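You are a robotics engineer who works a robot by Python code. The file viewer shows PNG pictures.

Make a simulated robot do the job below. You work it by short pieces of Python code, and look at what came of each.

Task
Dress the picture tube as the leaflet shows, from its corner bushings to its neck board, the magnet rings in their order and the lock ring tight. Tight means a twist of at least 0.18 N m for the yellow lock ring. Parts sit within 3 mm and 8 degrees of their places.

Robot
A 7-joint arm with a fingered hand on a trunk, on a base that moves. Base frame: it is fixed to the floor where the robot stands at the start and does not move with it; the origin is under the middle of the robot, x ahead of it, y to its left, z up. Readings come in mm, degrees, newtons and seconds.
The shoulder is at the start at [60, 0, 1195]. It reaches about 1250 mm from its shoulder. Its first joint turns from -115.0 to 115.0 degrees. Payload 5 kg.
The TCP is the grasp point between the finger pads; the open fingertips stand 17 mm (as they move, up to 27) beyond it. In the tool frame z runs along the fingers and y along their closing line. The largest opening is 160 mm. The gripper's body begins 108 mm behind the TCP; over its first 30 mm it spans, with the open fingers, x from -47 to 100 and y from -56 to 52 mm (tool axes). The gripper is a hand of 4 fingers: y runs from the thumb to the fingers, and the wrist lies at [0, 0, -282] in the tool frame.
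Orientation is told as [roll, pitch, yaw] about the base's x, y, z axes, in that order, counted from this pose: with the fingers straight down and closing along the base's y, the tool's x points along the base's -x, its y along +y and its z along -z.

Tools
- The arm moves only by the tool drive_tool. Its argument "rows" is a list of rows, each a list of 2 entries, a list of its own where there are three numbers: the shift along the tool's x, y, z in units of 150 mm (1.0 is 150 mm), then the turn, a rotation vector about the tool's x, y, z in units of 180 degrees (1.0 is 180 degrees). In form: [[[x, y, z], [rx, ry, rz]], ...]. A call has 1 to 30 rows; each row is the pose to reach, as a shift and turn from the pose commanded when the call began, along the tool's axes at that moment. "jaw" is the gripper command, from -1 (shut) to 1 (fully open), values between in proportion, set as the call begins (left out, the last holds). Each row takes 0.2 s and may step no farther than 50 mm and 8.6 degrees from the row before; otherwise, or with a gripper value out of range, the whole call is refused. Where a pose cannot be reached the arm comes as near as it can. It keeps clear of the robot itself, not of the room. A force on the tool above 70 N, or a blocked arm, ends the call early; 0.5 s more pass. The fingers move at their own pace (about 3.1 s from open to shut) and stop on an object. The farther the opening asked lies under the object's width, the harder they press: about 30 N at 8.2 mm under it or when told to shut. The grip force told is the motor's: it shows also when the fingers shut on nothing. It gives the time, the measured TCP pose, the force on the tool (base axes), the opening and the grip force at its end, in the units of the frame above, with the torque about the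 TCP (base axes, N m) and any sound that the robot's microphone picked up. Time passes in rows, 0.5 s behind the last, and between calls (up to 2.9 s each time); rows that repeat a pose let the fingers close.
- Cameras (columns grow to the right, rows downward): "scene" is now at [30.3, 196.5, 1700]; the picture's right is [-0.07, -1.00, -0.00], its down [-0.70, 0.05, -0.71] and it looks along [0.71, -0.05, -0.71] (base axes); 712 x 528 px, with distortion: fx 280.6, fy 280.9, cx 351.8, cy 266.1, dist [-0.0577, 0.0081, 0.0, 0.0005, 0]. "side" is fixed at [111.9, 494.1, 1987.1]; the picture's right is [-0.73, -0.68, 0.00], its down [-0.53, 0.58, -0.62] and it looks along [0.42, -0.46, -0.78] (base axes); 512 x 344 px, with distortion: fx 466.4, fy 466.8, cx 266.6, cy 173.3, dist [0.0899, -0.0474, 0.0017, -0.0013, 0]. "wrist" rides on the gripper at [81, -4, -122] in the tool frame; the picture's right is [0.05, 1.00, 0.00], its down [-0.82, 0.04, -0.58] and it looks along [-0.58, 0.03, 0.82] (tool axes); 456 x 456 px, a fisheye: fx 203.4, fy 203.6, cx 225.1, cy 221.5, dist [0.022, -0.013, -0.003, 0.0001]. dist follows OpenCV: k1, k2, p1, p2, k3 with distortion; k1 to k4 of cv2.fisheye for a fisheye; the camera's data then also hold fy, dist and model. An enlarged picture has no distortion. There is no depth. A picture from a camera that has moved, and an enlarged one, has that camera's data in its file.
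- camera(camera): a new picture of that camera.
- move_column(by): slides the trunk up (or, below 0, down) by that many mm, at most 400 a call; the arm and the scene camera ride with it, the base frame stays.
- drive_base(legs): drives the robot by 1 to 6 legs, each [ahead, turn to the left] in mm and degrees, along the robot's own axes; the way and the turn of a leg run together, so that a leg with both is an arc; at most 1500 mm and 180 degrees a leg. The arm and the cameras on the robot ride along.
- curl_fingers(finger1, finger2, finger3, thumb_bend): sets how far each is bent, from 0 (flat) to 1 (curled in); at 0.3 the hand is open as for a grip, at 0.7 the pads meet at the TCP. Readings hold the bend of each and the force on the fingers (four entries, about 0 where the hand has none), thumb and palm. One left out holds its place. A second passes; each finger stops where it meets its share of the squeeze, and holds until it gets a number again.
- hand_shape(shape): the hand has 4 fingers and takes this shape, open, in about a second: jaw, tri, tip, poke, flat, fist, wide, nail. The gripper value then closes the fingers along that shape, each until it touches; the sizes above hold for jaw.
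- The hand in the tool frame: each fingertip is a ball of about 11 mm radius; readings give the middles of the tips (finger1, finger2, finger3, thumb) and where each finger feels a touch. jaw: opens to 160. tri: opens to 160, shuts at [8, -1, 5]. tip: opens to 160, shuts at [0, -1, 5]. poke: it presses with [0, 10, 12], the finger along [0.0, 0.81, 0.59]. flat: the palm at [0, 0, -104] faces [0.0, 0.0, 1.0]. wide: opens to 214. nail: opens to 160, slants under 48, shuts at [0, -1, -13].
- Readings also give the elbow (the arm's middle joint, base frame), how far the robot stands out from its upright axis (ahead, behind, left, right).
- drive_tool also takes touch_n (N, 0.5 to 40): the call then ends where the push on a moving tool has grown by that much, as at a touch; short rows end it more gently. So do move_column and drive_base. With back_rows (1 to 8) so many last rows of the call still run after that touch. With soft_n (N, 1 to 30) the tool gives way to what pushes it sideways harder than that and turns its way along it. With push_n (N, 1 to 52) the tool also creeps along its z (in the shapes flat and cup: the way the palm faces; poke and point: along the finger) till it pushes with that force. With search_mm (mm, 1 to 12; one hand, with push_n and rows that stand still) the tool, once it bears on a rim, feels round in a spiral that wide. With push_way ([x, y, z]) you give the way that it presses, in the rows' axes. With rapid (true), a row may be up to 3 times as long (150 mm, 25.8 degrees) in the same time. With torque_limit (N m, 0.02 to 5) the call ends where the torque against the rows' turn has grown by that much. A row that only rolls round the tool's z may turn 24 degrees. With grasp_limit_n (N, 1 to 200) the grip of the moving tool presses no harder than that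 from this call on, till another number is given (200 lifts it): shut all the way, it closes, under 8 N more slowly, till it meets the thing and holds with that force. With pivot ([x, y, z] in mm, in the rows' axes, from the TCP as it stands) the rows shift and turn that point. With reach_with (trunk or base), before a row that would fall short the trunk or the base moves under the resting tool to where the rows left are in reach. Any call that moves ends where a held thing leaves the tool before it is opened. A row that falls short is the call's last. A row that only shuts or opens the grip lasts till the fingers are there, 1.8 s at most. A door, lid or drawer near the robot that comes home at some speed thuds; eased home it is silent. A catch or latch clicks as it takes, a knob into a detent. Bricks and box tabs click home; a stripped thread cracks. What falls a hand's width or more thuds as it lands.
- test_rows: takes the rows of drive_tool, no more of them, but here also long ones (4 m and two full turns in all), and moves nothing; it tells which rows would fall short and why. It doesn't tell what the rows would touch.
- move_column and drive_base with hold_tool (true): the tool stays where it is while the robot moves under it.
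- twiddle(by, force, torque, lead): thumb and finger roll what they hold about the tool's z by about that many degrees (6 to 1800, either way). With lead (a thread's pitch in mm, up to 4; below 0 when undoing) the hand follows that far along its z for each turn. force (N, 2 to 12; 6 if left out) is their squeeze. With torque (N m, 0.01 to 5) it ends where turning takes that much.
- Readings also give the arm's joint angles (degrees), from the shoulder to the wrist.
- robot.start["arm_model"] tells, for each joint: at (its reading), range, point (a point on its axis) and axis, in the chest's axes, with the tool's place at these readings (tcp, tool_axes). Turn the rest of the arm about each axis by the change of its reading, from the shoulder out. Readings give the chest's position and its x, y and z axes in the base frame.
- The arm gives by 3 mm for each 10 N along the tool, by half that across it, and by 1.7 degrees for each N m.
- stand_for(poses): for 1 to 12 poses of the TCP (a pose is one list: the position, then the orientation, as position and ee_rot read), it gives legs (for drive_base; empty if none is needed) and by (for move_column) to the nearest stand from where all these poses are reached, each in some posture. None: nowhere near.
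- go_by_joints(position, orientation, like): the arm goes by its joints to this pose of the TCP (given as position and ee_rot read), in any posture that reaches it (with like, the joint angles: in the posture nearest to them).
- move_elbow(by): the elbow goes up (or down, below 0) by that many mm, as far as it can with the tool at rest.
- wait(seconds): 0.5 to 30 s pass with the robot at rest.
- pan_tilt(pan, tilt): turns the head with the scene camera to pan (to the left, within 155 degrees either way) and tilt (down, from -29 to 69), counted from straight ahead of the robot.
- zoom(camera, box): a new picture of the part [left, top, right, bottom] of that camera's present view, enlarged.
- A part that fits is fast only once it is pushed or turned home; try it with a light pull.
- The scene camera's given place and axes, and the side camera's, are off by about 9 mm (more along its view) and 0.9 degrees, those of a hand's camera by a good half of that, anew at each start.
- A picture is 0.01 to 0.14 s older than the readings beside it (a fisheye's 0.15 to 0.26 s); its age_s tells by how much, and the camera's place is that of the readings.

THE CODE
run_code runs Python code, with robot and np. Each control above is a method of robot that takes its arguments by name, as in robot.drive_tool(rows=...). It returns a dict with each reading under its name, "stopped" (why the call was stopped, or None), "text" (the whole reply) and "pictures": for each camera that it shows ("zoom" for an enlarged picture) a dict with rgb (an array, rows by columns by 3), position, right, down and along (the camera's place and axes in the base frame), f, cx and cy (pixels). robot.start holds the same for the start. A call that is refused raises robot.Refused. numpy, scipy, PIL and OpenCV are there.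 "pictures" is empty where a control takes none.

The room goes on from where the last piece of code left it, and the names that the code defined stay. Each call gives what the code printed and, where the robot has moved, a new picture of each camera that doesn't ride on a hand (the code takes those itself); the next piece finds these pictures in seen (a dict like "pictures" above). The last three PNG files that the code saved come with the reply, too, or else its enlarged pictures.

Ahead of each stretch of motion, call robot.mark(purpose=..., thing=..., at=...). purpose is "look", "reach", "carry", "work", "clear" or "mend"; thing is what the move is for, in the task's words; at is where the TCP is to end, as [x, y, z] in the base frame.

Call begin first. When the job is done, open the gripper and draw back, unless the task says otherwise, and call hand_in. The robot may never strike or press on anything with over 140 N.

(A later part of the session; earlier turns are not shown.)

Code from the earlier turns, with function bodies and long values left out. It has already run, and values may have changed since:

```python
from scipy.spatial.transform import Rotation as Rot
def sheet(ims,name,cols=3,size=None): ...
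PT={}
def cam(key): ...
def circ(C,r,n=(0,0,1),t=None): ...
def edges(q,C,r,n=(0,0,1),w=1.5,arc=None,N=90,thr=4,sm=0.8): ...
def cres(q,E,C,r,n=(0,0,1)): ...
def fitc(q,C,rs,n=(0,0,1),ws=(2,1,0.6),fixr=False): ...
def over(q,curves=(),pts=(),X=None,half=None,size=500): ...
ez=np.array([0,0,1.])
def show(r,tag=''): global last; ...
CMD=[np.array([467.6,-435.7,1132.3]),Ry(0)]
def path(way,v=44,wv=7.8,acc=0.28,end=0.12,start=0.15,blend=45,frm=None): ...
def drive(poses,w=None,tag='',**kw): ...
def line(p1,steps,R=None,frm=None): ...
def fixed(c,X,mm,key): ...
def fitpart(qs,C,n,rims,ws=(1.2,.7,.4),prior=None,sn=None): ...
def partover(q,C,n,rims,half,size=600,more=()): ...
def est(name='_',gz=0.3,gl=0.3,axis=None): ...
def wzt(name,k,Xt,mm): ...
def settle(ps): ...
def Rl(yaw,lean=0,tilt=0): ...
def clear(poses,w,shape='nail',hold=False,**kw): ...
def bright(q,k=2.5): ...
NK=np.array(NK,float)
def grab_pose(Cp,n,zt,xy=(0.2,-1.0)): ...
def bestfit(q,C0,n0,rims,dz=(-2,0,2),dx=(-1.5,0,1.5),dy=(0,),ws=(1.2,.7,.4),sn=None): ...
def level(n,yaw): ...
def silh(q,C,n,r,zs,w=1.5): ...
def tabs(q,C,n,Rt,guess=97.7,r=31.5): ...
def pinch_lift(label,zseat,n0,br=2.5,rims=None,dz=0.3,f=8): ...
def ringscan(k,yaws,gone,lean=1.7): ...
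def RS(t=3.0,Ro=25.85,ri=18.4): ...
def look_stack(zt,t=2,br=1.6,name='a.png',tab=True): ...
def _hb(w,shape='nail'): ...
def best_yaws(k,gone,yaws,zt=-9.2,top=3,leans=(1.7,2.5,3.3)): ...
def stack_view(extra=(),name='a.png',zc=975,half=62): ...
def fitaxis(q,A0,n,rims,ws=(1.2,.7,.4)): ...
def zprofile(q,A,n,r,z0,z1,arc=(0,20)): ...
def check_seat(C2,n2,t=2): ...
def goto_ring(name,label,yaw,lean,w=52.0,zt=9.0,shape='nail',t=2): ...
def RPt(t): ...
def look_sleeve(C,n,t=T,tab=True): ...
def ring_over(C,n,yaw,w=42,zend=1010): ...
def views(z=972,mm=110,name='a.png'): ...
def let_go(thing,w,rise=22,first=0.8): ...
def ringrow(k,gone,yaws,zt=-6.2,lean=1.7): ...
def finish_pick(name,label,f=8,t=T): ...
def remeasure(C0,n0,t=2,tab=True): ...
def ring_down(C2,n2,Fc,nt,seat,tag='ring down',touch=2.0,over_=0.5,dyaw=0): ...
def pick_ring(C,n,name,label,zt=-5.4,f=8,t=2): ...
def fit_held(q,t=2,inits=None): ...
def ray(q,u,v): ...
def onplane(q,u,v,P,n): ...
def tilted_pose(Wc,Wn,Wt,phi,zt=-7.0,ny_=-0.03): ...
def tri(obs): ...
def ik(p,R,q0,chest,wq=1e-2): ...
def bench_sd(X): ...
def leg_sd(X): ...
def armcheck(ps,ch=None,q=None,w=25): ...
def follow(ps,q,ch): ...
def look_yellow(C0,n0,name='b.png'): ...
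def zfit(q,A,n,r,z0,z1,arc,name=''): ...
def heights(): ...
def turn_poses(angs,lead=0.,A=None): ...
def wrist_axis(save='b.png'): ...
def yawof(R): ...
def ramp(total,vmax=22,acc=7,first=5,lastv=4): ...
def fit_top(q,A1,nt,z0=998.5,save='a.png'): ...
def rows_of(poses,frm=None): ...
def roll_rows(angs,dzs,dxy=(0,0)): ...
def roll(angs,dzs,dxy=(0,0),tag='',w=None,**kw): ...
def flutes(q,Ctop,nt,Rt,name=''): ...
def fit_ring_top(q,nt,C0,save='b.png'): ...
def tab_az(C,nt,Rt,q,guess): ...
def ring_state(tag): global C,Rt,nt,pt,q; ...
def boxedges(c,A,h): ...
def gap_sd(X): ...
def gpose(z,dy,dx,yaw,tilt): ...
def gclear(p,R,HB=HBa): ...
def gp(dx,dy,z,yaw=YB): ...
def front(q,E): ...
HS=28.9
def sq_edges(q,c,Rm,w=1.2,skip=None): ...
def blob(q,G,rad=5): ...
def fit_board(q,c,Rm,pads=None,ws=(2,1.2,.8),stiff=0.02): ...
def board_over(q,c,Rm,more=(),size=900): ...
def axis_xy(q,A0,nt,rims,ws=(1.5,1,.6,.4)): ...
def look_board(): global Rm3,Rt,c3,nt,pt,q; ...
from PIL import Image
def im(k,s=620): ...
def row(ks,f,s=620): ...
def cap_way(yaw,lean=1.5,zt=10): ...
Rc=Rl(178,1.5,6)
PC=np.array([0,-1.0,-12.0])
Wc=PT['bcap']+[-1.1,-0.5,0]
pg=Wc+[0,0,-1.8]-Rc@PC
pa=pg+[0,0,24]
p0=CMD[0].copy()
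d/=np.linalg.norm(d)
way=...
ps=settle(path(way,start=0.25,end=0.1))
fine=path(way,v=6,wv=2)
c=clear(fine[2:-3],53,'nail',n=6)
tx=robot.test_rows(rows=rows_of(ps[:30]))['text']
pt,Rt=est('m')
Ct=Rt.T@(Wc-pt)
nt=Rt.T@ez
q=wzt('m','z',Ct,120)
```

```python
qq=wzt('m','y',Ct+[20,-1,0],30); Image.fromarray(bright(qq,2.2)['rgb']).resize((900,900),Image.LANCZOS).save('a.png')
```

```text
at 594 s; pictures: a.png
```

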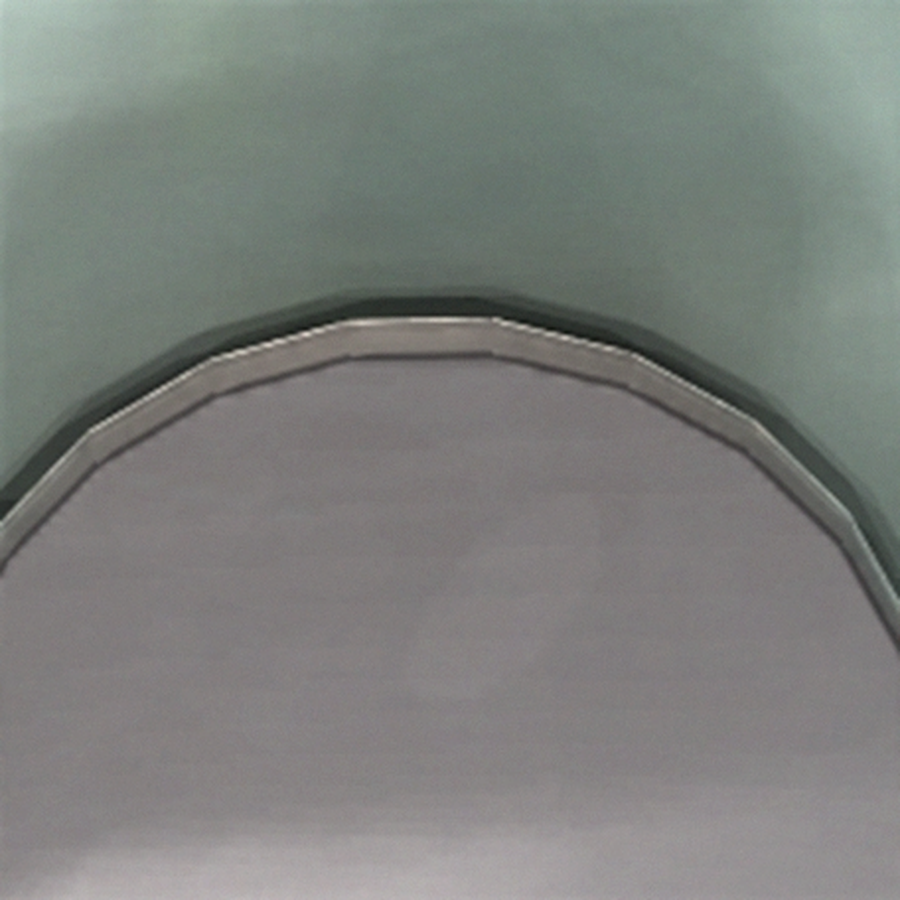

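```python
qb=bright(q,2.2)
C,rs,e,Es=fitc(qb,Ct+[0.8,-1.2,0],[(23.1,0,(180,50))]+[(23.1,0,(0,70))],nt,ws=(.8,.5,.4),fixr=True); print(C,rs,e)
C,rs,e,Es=fitc(qb,C,[(23.1,0,None)],nt,ws=(.5,.4,.3)); print(C,rs,e,(pt+Rt@C).round(2))
for dz in (-1,-1.5,-2,-3):
    E=edges(qb,C+nt*dz,23.9,nt,.5,(0,100)); rr=cres(qb,E,C+nt*dz,23.9,nt); print(dz,len(E),np.median(rr).round(2),rr.std().round(2), np.round([np.median(x) for x in np.array_split(rr,5)],2))
over(qb,[circ(C,rs[0],nt),circ(C-nt*1.5,23.9,nt)],Es,C,30,1000).save('b.png')
fixed('side',[*NK[:2],1015],70,'d_bd'); row(['d_bd'],'a.png',800)
```

```text
[-2.0899 -3.1179  9.9649] [23.1, 23.1] 0.14963916339993788
[-2.1257 -3.0594  9.9628] [np.float64(22.986839035565453)] 0.08277297406493411 [839.41 -67.28 772.79]
-1 57 -0.33 0.39 [-0.39  0.01  0.49 -0.36 -0.43]
-1.5 72 -0.2 0.4 [-0.31  0.43  0.51  0.16 -0.37]
-2 90 0.26 0.34 [-0.25  0.36  0.44  0.31 -0.33]
-3 89 0.09 0.22 [-0.16  0.2   0.15  0.08 -0.19]
at 594 s; pictures: b.png, a.png
```

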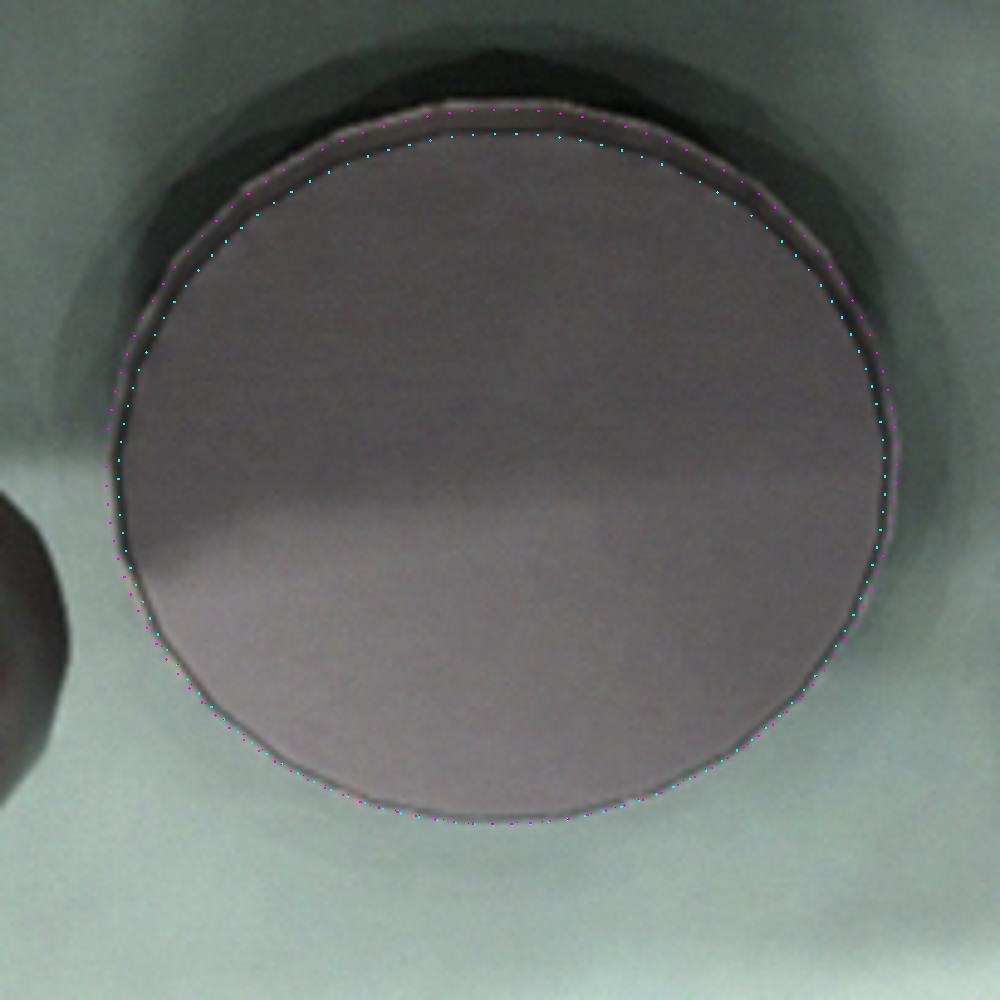

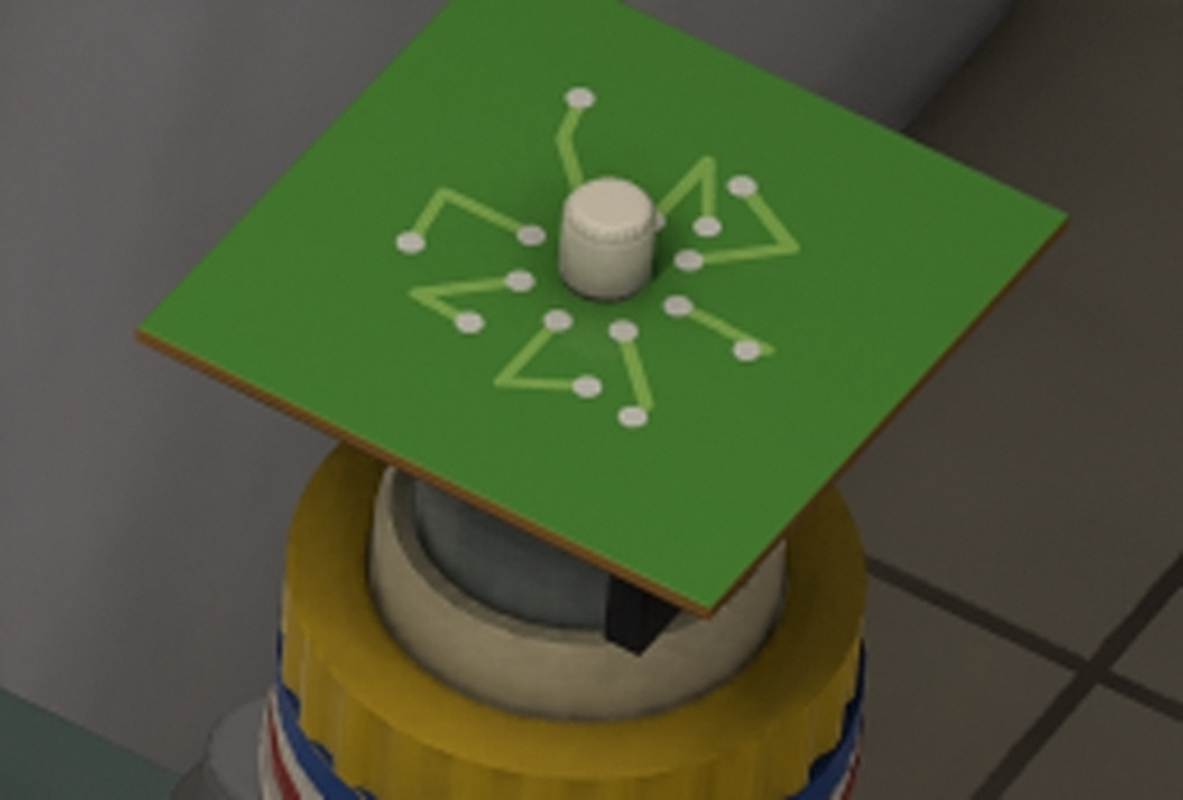

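```python
RCAP=[(23.0,0,(0,75)),(23.0,0,(180,40)),(23.8,-3.2,(0,45))]
d=grab_pose(C,nt,-13.6,(0.2,-0.8)); print(d.round(2))
p0=CMD[0].copy(); ss=np.cumsum([4,5,5,4.5,3,1.5,.6]); ss=ss/ss[-1]
r=drive([(p0+np.array([*(d[:2]*min(1,.55*(i+1))),d[2]*s]),CMD[1]) for i,s in enumerate(ss)],w=49.6,tag='down to cap',touch_n=2.0)
pt,Rt=est('m',gz=1 if r['stopped'] else .3); nt=Rt.T@ez
q=wzt('m','z',[0,-1,-12],100); qb=bright(q,2.2)
C2,n2=bestfit(qb,[0.1,-0.8,-12.5],nt,RCAP,dx=(-1,0,1),dy=(-.7,.7),dz=(-1.5,0,1.5),ws=(.8,.5,.35),sn=.5); print((pt+Rt@C2).round(2),(Rt@n2).round(3))
partover(qb,C2,n2,RCAP,46,1000).save('b.png')
```

```text
[  0.21   1.63 -23.73]
down to cap t 595.0 pos [841.1, -67.3, 771.1] rot [1.5, 6.0, 178.0] F [0.6, 0.3, -0.4] T [0.02, 0.02, -0.02] w 49.8 gf 0.0 ff [0.0, 0.0, 0.1, 0.0, 0.0, 0.0] stop stopped in row 5: the force on the tool changed by as much as was asked; the commanded pose now lies on the row's line, as far along as the tool got
    joints allow a turn about the tool's z of: [130.0, -300.0]
    stopped in row 5: the force on the tool changed by as much as was asked; the commanded pose now lies on the row's line, as far along as the tool got
   read-cmd [ 0.7  1.1 11.8] [ 0.01 -0.   -0.01] tips [-0.3, 36.7, -10.4] [0.3, -38.1, -13.5] q [-19.3, 67.7, -37.5, 84.9, 55.6, 40.1, 50.7] chest [0.3, 0.3, 1195.6]
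   meas [841.06 -67.22 769.95] meas-cmd [ 0.69  1.23 10.66] [ 0.01 -0.04  0.01] -> cmd [840.57 -68.08 769.95]
fit [-1.24 -1.21 -7.71] [ 0.16   0.027 -0.987] res 0.086 found 0.87
[838.81 -66.17 777.45] [ 0.055 -0.003  0.998]
at 595 s; pictures: scene, side, b.png
```

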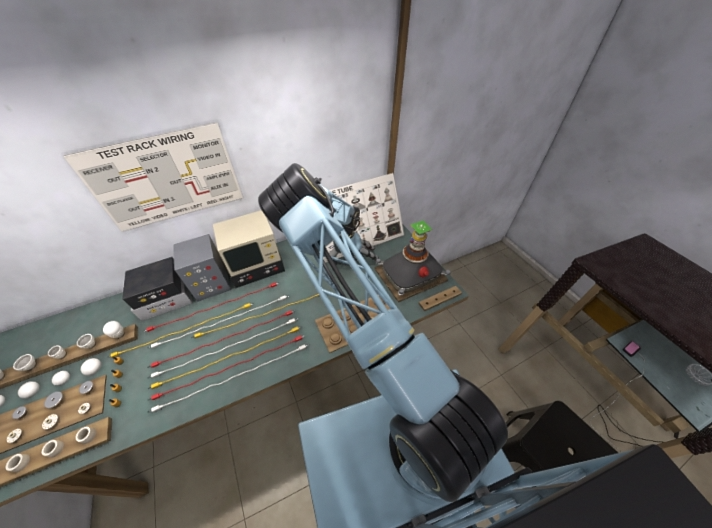

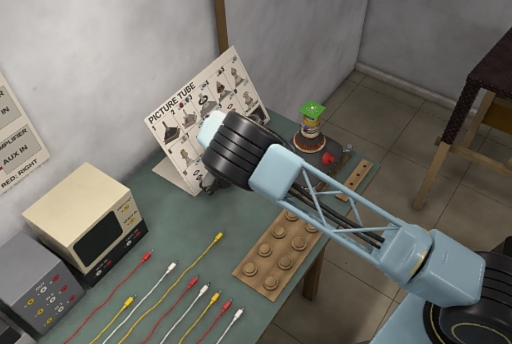

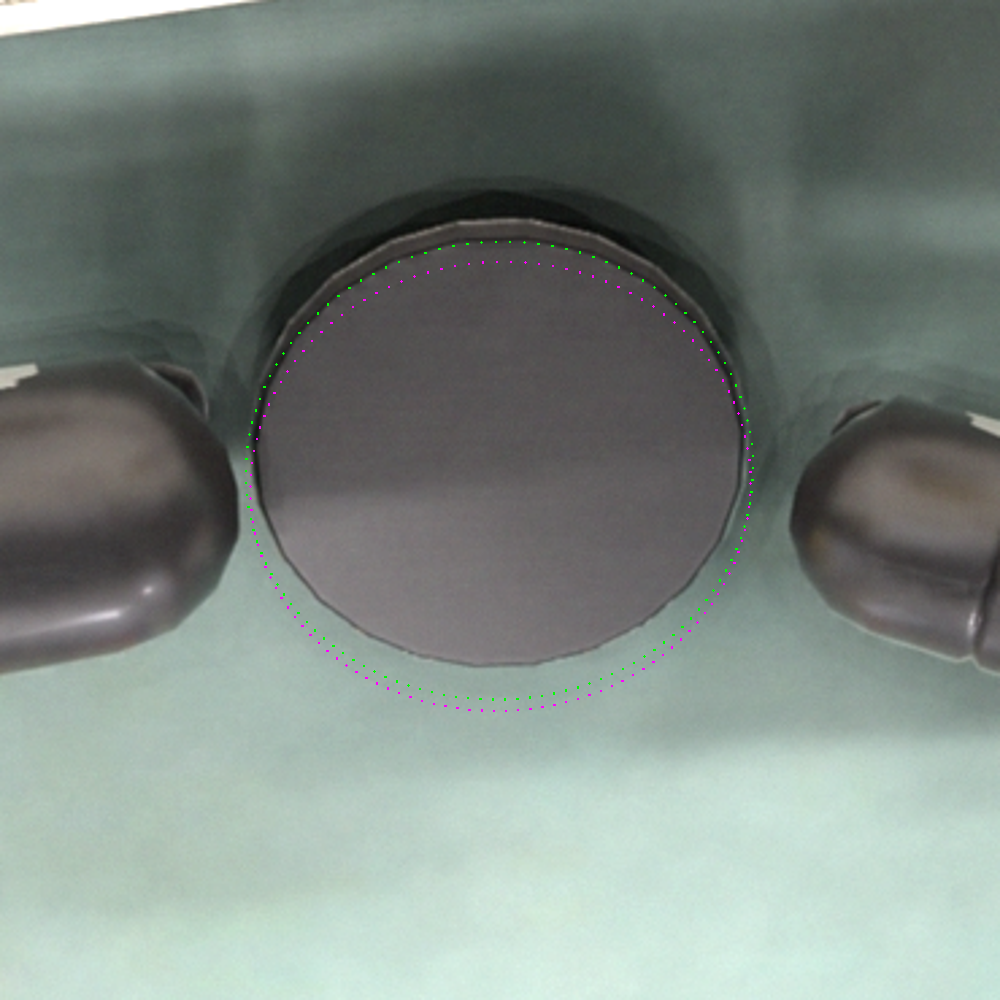

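```python
Wc2=np.array([839.41,-67.28,772.79]); Ct=Rt.T@(Wc2-pt); print(Ct.round(2))
C2,n2=bestfit(qb,Ct,nt,RCAP,dx=(-1,0,1),dy=(-.7,.7),dz=(-1.5,0,1.5),ws=(.8,.5,.35),sn=.5); print((pt+Rt@C2).round(2),(Rt@n2).round(3))
partover(qb,C2,n2,RCAP,46,900).save('b.png')
print(clear((CMD[0],CMD[1]),49.6,'nail',n=5))
fixed('side',[840,-90,800],220,'d_bc'); row(['d_bc'],'a.png',700)
```

```text
[-1.11 -0.24 -2.98]
fit [-1.29 -1.39 -2.43] [ 0.103  0.028 -0.994] res 0.072 found 1.00
[839.33 -66.14 772.2 ] [-0.003 -0.002  1.   ]
[(3.9, 'pinch', 'bcap', 0), (12.2, 'pinch', 'table', 0), (13.0, 'fingers', 'bcap', 0), (13.8, 'idle', 'table', 0), (13.9, 'fingers', 'table', 0)]
at 595 s; pictures: b.png, a.png
```

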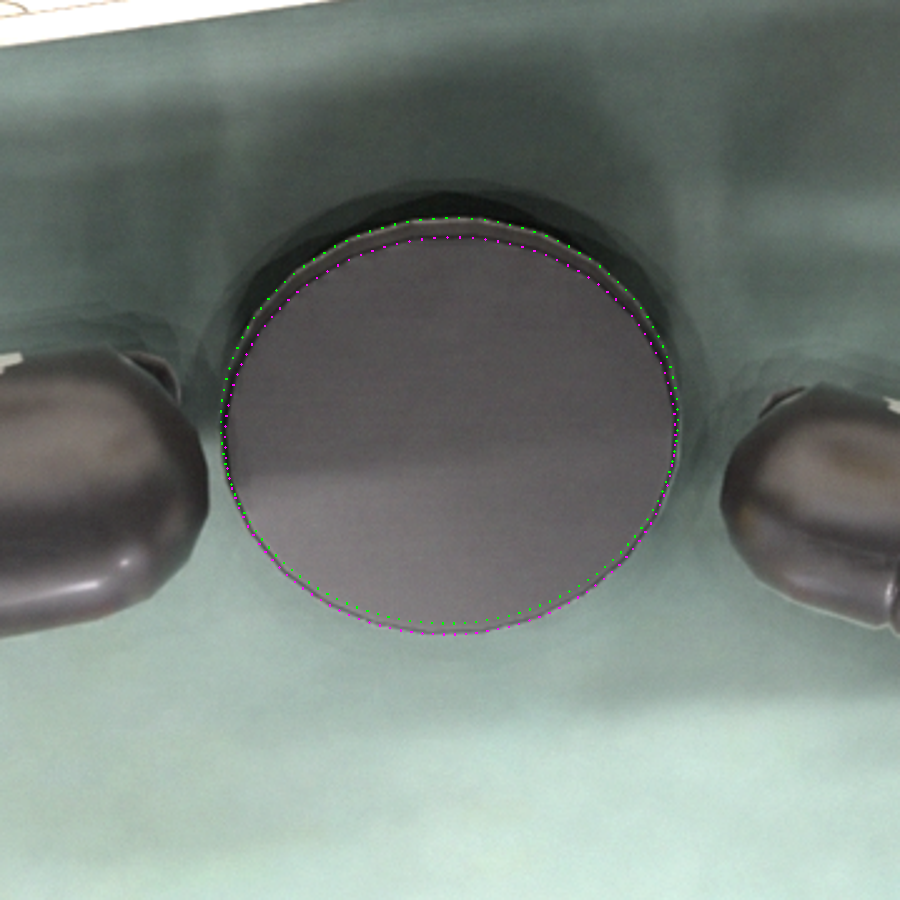

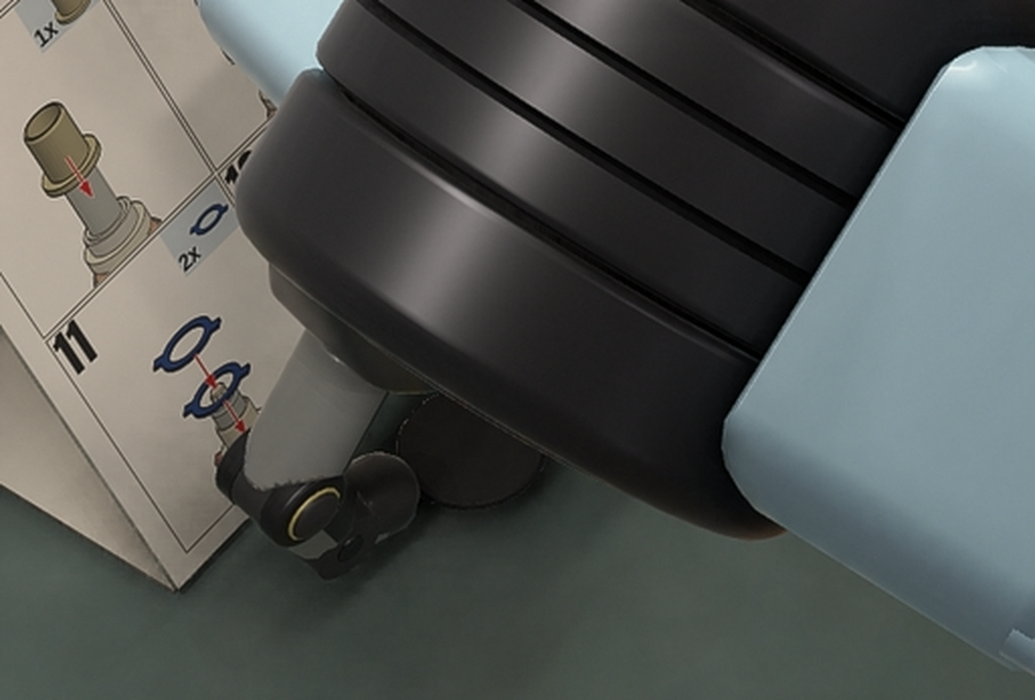

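```python
d=grab_pose(C2,n2,-13.3,(0.1,-0.7)); print(d.round(2))
p0=CMD[0].copy(); ss=np.cumsum([3,4,2.6,1.0,.3]); ss=ss/ss[-1]
r=drive([(p0+np.array([*(d[:2]*min(1,.6*(i+1))),d[2]*s]),CMD[1]) for i,s in enumerate(ss)],tag='down to cap',touch_n=3.5)
pt,Rt=est('m',gz=1 if r['stopped'] else .4); nt=Rt.T@ez
Ct=Rt.T@(np.array([839.35,-66.5,772.4])-pt); print(Ct.round(2))
q=wzt('m','z',[0,-1,-12],100); qb=bright(q,2.2)
C2,n2=bestfit(qb,Ct,nt,RCAP,dx=(-1,0,1),dy=(-.7,.7),dz=(-1.5,0,1.5),ws=(.8,.5,.35),sn=.5); print((pt+Rt@C2).round(2),(Rt@n2).round(3))
partover(qb,C2,n2,RCAP,46,900).save('b.png')
```

```text
[ -0.23   0.41 -10.97]
down to cap t 596.2 pos [841.1, -67.1, 762.3] rot [1.4, 6.0, 178.0] F [0.5, 0.1, 3.0] T [0.05, -0.02, 0.01] w 50.1 gf 0.0 ff [0.0, 0.0, 0.1, 0.0, 1.7, 0.0] stop None
    touch: [-, -, -, [-8.1, -29.7, -0.1]]
    joints allow a turn about the tool's z of: [130.0, -300.0]
   read-cmd [0.8 0.6 3.3] [ 0.1  0.  -0. ] tips [0.7, 35.8, -10.0] [0.2, -36.6, -13.2] q [-18.9, 68.5, -37.0, 84.5, 55.9, 39.5, 50.6] chest [-0.0, 0.3, 1195.6]
   meas [840.7  -67.36 761.26] meas-cmd [0.32 0.28 1.39] [0.06 0.01 0.05] -> cmd [840.44 -67.58 759.54]
[ -0.05  -0.61 -11.64]
fit [  0.07  -0.84 -12.33] [ 0.104  0.028 -0.994] res 0.055 found 1.00
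[839.41 -66.26 773.08] [-0.001 -0.002  1.   ]
at 596 s; pictures: scene, side, b.png
```

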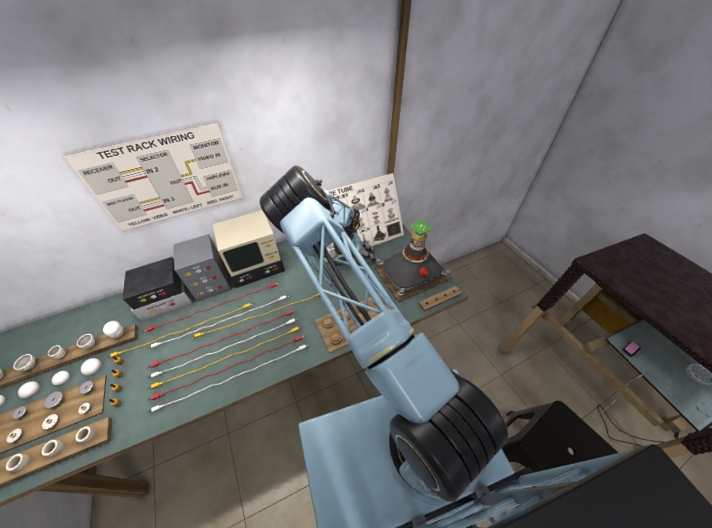

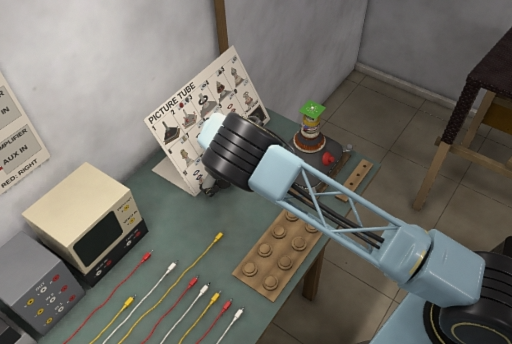

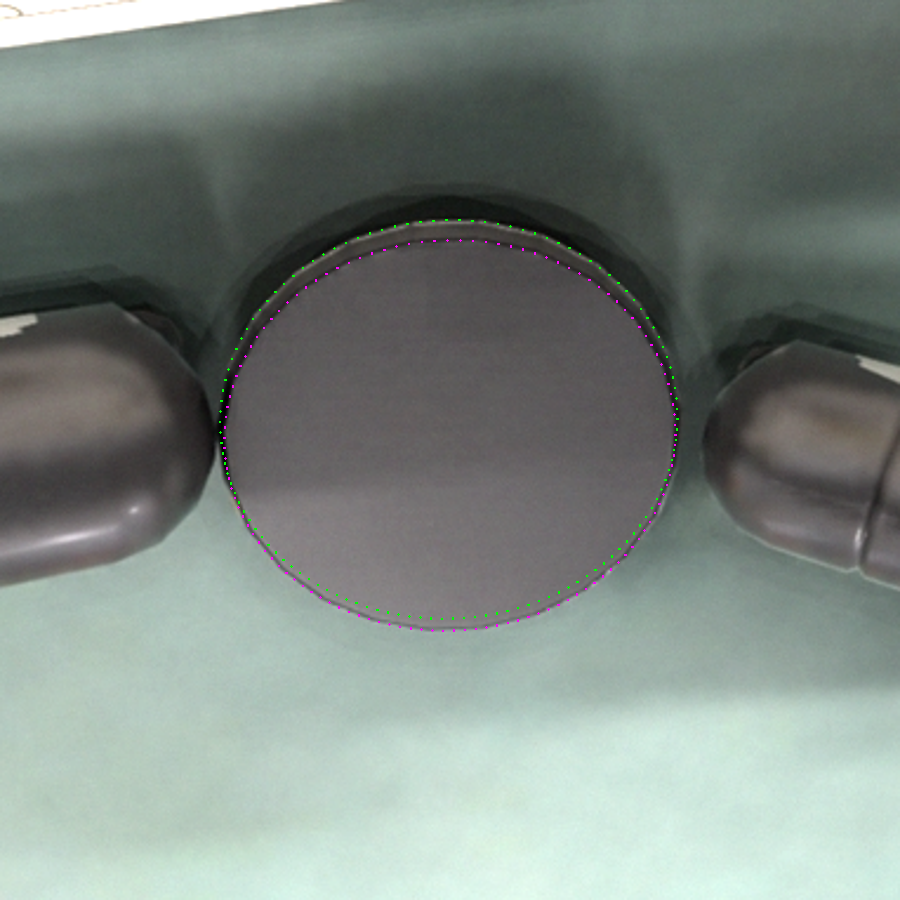

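```python
pz=CMD[0]-[0,0,0.6]
r=drive([(pz,CMD[1])]*2,tag='pinch',jaw=-1,grasp_limit_n=8)
pt,Rt=est('m',gz=.2); nt=Rt.T@ez
q=wzt('m','z',[0,-1,-12],100); qb=bright(q,2.2)
RCH=[(23.0,0,(0,55)),(23.0,0,(180,40)),(23.8,-3.2,(0,45))]
C2,n2=bestfit(qb,C2,nt,RCH,dx=(-1,0,1),dy=(-1,0,1),dz=(-1.5,0,1.5),ws=(.8,.5,.35),sn=5); print((pt+Rt@C2).round(2),(Rt@n2).round(3))
partover(qb,C2,n2,RCH,46,900).save('b.png')
```

```text
pinch t 597.7 pos [839.9, -69.0, 762.0] rot [1.9, 6.1, 178.1] F [0.4, -1.5, 2.5] T [-0.36, 0.05, 0.02] w 41.4 gf 7.6 ff [0.5, 7.0, 2.8, 0.0, 7.0, 0.1] stop None
    touch: [[28.9, 105.7, 9.0], [-0.1, 23.4, -12.2], [-30.5, 112.7, 3.2], [0.0, -24.6, -13.8]]
    joints allow a turn about the tool's z of: [130.0, -300.0]
   read-cmd [-0.5 -1.4  3.1] [-0.4  -0.08  0.04] tips [1.0, 32.7, -12.2] [0.3, -34.0, -13.4] q [-19.2, 68.6, -37.4, 84.5, 55.6, 39.5, 51.0] chest [-0.1, 0.3, 1195.6]
   meas [839.77 -69.3  761.67] meas-cmd [-0.69 -1.5   2.  ] [-0.43 -0.04  0.08] -> cmd [840.23 -68.03 759.34]
fit [  0.75  -0.07 -15.58] [ 0.088  0.023 -0.996] res 0.041 found 1.00
[839.14 -68.13 776.43] [-0.016  0.012  1.   ]
at 598 s; pictures: scene, side, b.png
```

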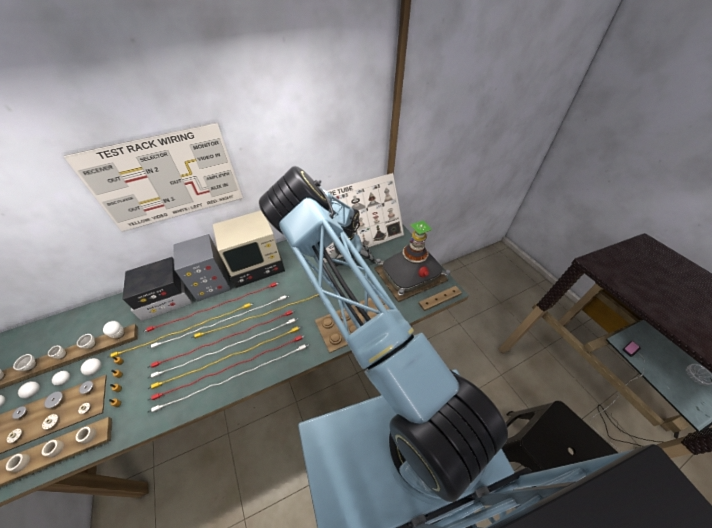

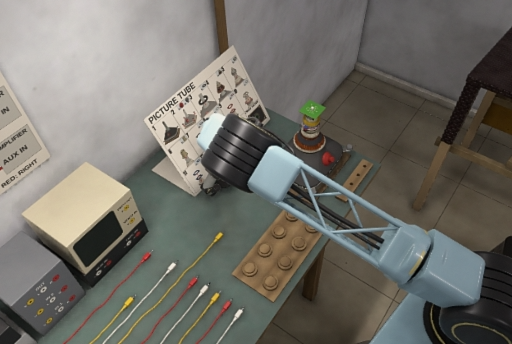

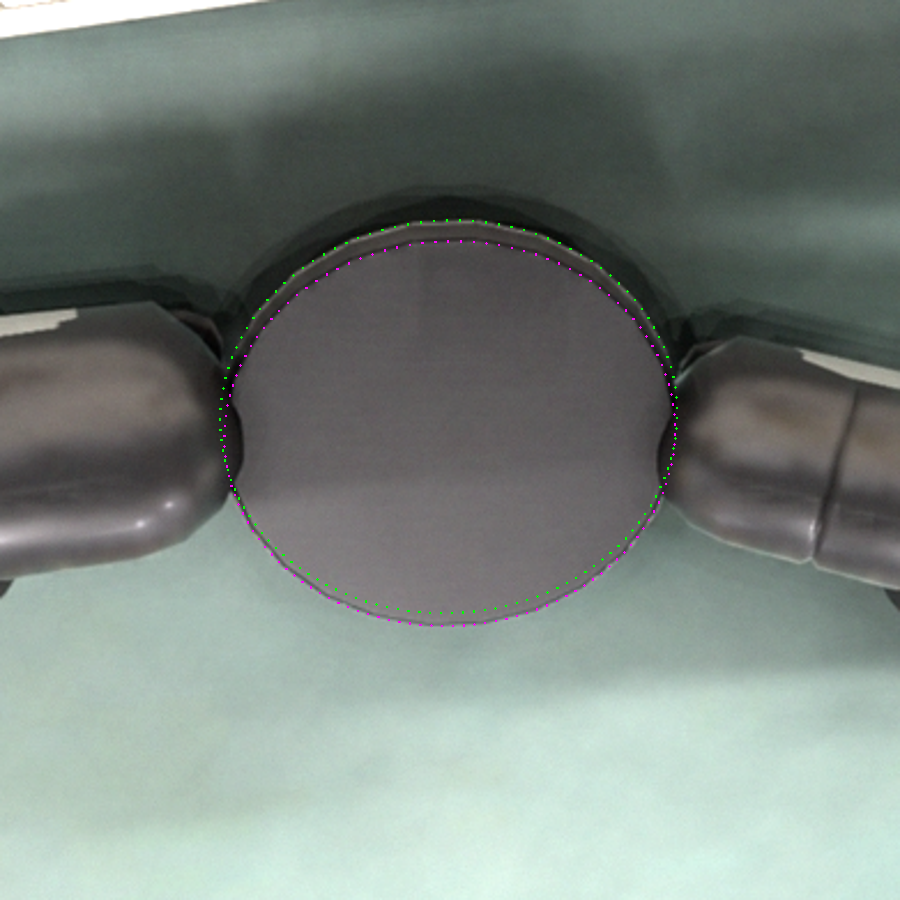

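```python
robot.mark(purpose='carry',thing='black cap',at=[687,-307,1032])
tg=CMD[0]+[-3,1,30]
print(clear(line(tg,[1]*6),42,'nail',hold=True,skip=['table','bcap'],n=3))
r=drive(settle(line(tg,[3,7,9,8,3])),tag='lift')
pt,Rt=est('m',gz=.8,gl=.5); nt=Rt.T@ez
q=wzt('m','z',[0,-1,-12],100); qb=bright(q,2.2)
C3,n3=bestfit(qb,C2,n2,RCH,dx=(-1,0,1),dy=(-1,0,1),dz=(-1.5,0,1.5),ws=(.8,.5,.35),sn=5); print((pt+Rt@C3).round(2),(Rt@n3).round(3))
partover(qb,C3,n3,RCH,46,900).save('b.png')
```

```text
[(17.0, 'idle', 'leaflet', 0), (19.8, 'idle', 'earFL', 5), (21.7, 'cam', 'leaflet', 0)]
lift t 599.3 pos [836.6, -66.8, 791.1] rot [1.5, 6.1, 178.0] F [0.7, 0.3, -0.1] T [0.0, -0.02, -0.03] w 41.4 gf 8.4 ff [0.0, 7.1, 0.0, 0.0, 7.1, 0.0] stop None
    touch: [-, [0.6, 24.6, -12.5], -, [0.2, -23.0, -13.4]]
    joints allow a turn about the tool's z of: [130.0, -300.0]
   read-cmd [-0.6  0.2  1.8] [ 0.09 -0.09 -0.03] tips [1.0, 32.7, -12.2] [0.3, -34.0, -13.4] q [-19.7, 65.8, -37.9, 86.2, 54.5, 40.5, 51.1] chest [-0.0, 0.3, 1195.6]
   meas [837.02 -66.77 790.74] meas-cmd [-0.21  0.26  1.4 ] [ 0.08 -0.09 -0.06] -> cmd [837.13 -66.9  790.46]
fit [  3.21  -0.24 -17.42] [ 0.112  0.016 -0.994] res 0.054 found 0.89
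[838.45 -66.19 808.26] [0.006 0.01  1.   ]
at 599 s; pictures: scene, side, b.png
```

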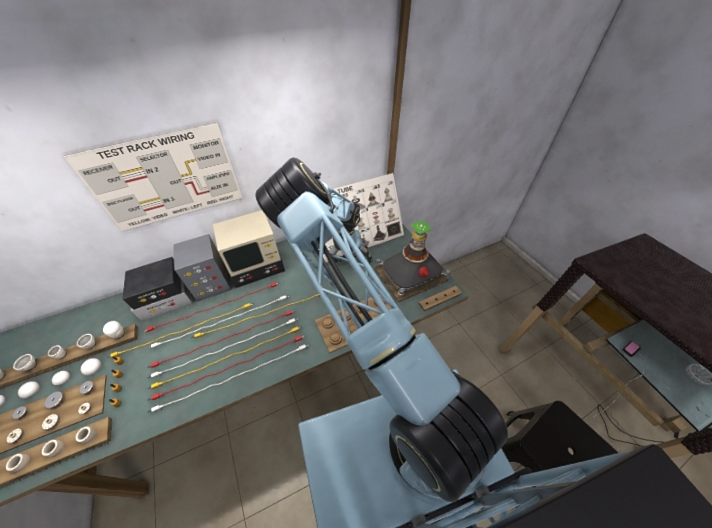

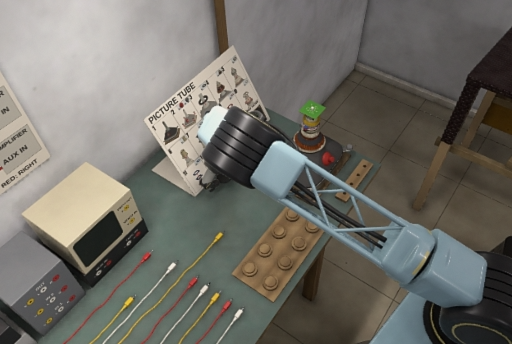

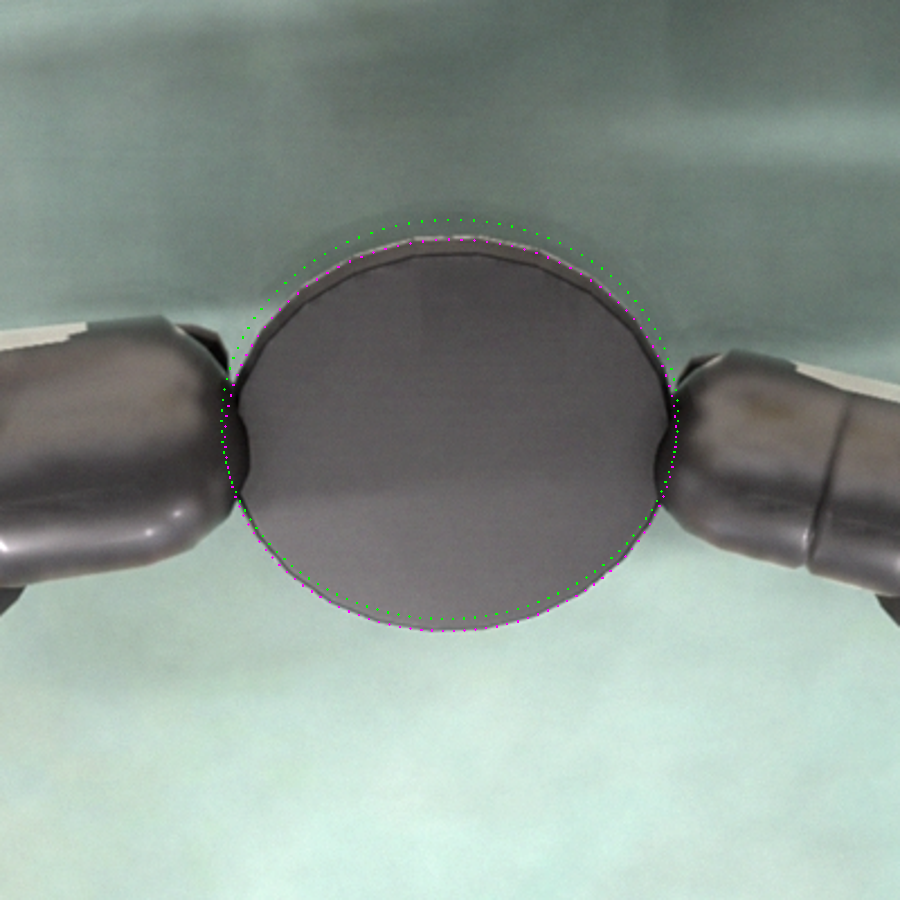

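```python
def fit_cap(qb,C0,n0,tilts=(-4,-2,0,2,4),dx=(-.8,0,.8),dz=(-1,0,1),rims=None,sn=8):
    rims=rims or RCH; out=[]
    for t in tilts:
        n=Rot.from_euler('y',t,degrees=True).apply(n0)
        for x in dx:
            for z in dz:
                C,nn,e=fitpart([qb],np.array(C0)+[x,0,z],n,rims,ws=(.7,.45,.3),sn=sn)
                m=sum(len(edges(qb,C+nn*d_,r_,nn,.3,arc,N=50,thr=8)) for r_,d_,arc in rims)/(50*len(rims))
                out.append((e/max(m,.05)**4,e,m,C,nn))
    out.sort(key=lambda t:t[0])
    for o in out[:3]: print('  cap',o[3].round(2),o[4].round(3),'res %.3f found %.2f'%o[1:3])
    return out[0][3],out[0][4]
C3,n3=fit_cap(qb,C2,n2); print((Rt@n3).round(3))
partover(qb,C3,n3,RCH,32,1000).save('b.png')
```

```text
cap [ -0.12   0.01 -14.52] [ 0.091  0.021 -0.996] res 0.069 found 1.00
  cap [  3.07  -0.21 -17.19] [ 0.117  0.019 -0.993] res 0.054 found 0.86
  cap [  3.07  -0.21 -17.19] [ 0.117  0.019 -0.993] res 0.054 found 0.86
[-0.015  0.005  1.   ]
at 599 s; pictures: b.png
```

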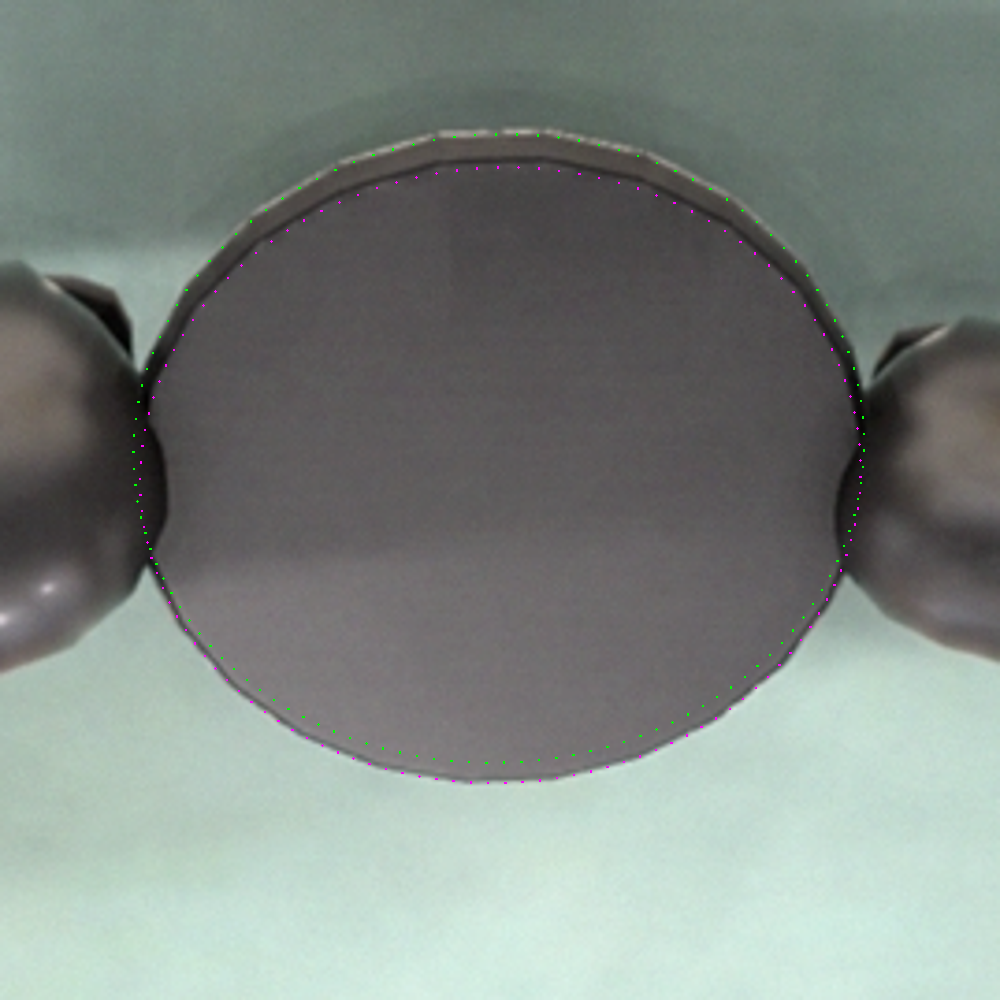

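```python
Ch=np.array([0.2,0.0,-15.0]); nh=(n2+n3)/2; nh/=np.linalg.norm(nh)
Rp=level(nh,180); print(Rp.round(3),np.degrees(Rot.from_matrix(Rp@CMD[1].T).as_rotvec()).round(1))
PEG=np.array([687.9,-307.2,1038.0])
pB=PEG+[0,0,18]-Rp@Ch; pA=pB+[0,0,28]; p0=CMD[0].copy(); d=np.array([*(p0-pA)[:2],0.]); L=np.linalg.norm(d); d/=L
way=[(p0+[-14,0,110],CMD[1],70),(pA+d*215+[0,0,4],None,80),(pA+d*3,Rp,22),(pB,Rp)]
ps=settle(path(way,v=40,start=0.15,end=0.08,acc=.22)); fine=path(way,v=5,wv=2)
held=np.array([[*(Ch+np.array([22*np.cos(a),22*np.sin(a),2+ (22*np.cos(a)*nh[0])])),2.2] for a in np.linspace(0,2*np.pi,16,endpoint=False)]+[[*(Ch-nh*7),7]])
print(len(ps),clear(fine,42,'nail',hold=True,held=held,skip=['bcap'],n=7))
print([np.linalg.norm(ps[i+1][0]-ps[i][0]).round(1) for i in range(len(ps)-1)])
tx=robot.test_rows(rows=rows_of(ps[:30]))['text']; print(tx[:40])
```

```text
[[ 0.996 -0.001  0.089]
 [ 0.001 -1.    -0.022]
 [ 0.089  0.022 -0.996]] [0.3 0.9 2.1]
20 [(2.8, 'held', 'seat_peg', 104), (10.5, 'held', 'seat_board', 104), (10.7, 'pinch', 'seat_board', 104), (12.6, 'fingers', 'seat_board', 104), (14.9, 'idle', 'table', 0), (15.0, 'held', 'spigot', 104), (15.1, 'idle', 'earFL', 5)]
[np.float64(13.8), np.float64(22.1), np.float64(30.3), np.float64(37.4), np.float64(37.4), np.float64(37.4), np.float64(37.4), np.float64(37.3), np.float64(37.2), np.float64(37.2), np.float64(37.4), np.float64(37.4), np.float64(35.9), np.float64(27.6), np.float64(18.7), np.float64(11.2), np.float64(2.7), np.float64(0.2), np.float64(0.1)]
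every row is in reach
fingertips at the
at 599 s; pictures: scene, side
```

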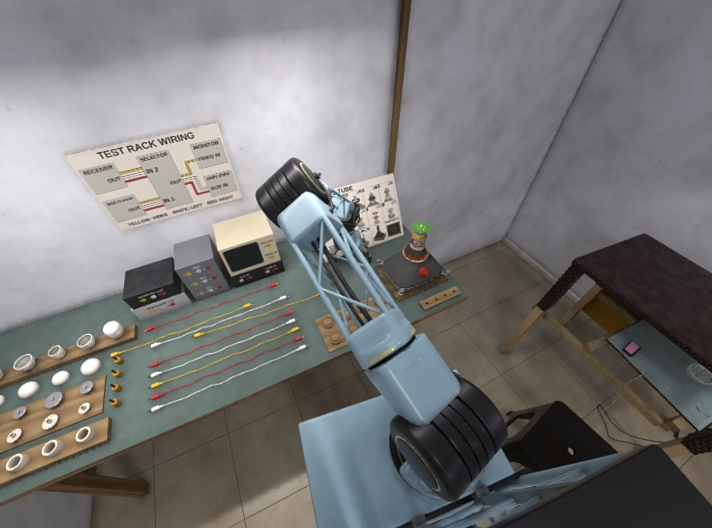

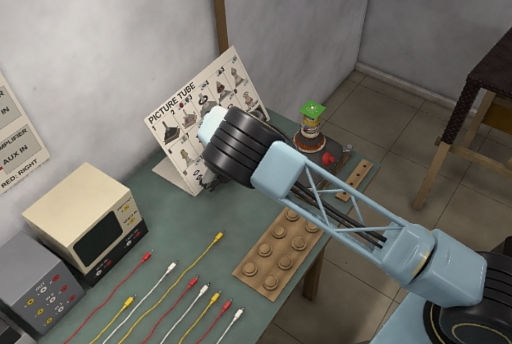

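```python
r=drive(ps,tag='cap over peg')
pt,Rt=est('m',gz=.5,gl=.4); nt=Rt.T@ez
q=wzt('m','z',[0,-1,-2],110); qb=bright(q,1.8)
C4,n4=fit_cap(qb,Ch,nh); print('cap n',(Rt@n4).round(3))
BW=np.array([687.9,-307.2,1030.2]); Rb0=Rot.from_euler('z',6.85,degrees=True).as_matrix()
print('exp board',(Rt.T@(BW-pt)).round(2))
a=partover(qb,C4,n4,RCH,55,900,more=[np.array([Rt.T@(BW+Rb0@np.array(v)-pt) for t in np.linspace(-HS,HS,30) for v in([t,HS,0],[t,-HS,0],[HS,t,0],[-HS,t,0])])])
fixed('scene',[*NK[:2],1040],60,'s_bd'); qs_=cam('s_bd'); fixed('side',[*NK[:2],1040],70,'d_bd')
sheet([a,over(qs_,size=950)],'a.png')
```

```text
cap over peg t 603.5 pos [687.9, -308.0, 1039.9] rot [1.3, 5.3, 179.6] F [-0.8, 0.0, 0.3] T [0.01, -0.01, -0.01] w 41.4 gf 7.8 ff [0.0, 7.1, 0.0, 0.1, 7.1, 0.1] stop None
    touch: [-, [0.0, 24.3, -11.6], -, [0.5, -22.9, -13.7]]
    joints allow a turn about the tool's z of: [160.0, -280.0]
   read-cmd [-1.1 -0.5 -1.1] [-0.04 -0.17 -0.46] tips [1.0, 32.7, -12.2] [0.3, -34.0, -13.4] q [-8.4, 42.2, -49.9, 99.9, 42.8, 52.3, 31.3] chest [0.1, 0.1, 1195.9]
   meas [ 687.96 -307.71 1039.26] meas-cmd [-1.08 -0.18 -1.79] [-0.05 -0.21 -0.43] -> cmd [ 688.61 -307.6  1040.15]
  cap [  0.85   0.01 -15.38] [ 0.085  0.012 -0.996] res 0.046 found 0.97
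  cap [  0.77   0.05 -15.23] [ 0.086  0.004 -0.996] res 0.050 found 0.99
  cap [  0.73   0.05 -15.17] [ 0.087  0.005 -0.996] res 0.052 found 0.99
cap n [-0.009  0.011  1.   ]
exp board [-1.28 -0.68  9.41]
at 604 s; pictures: scene, side, a.png
```

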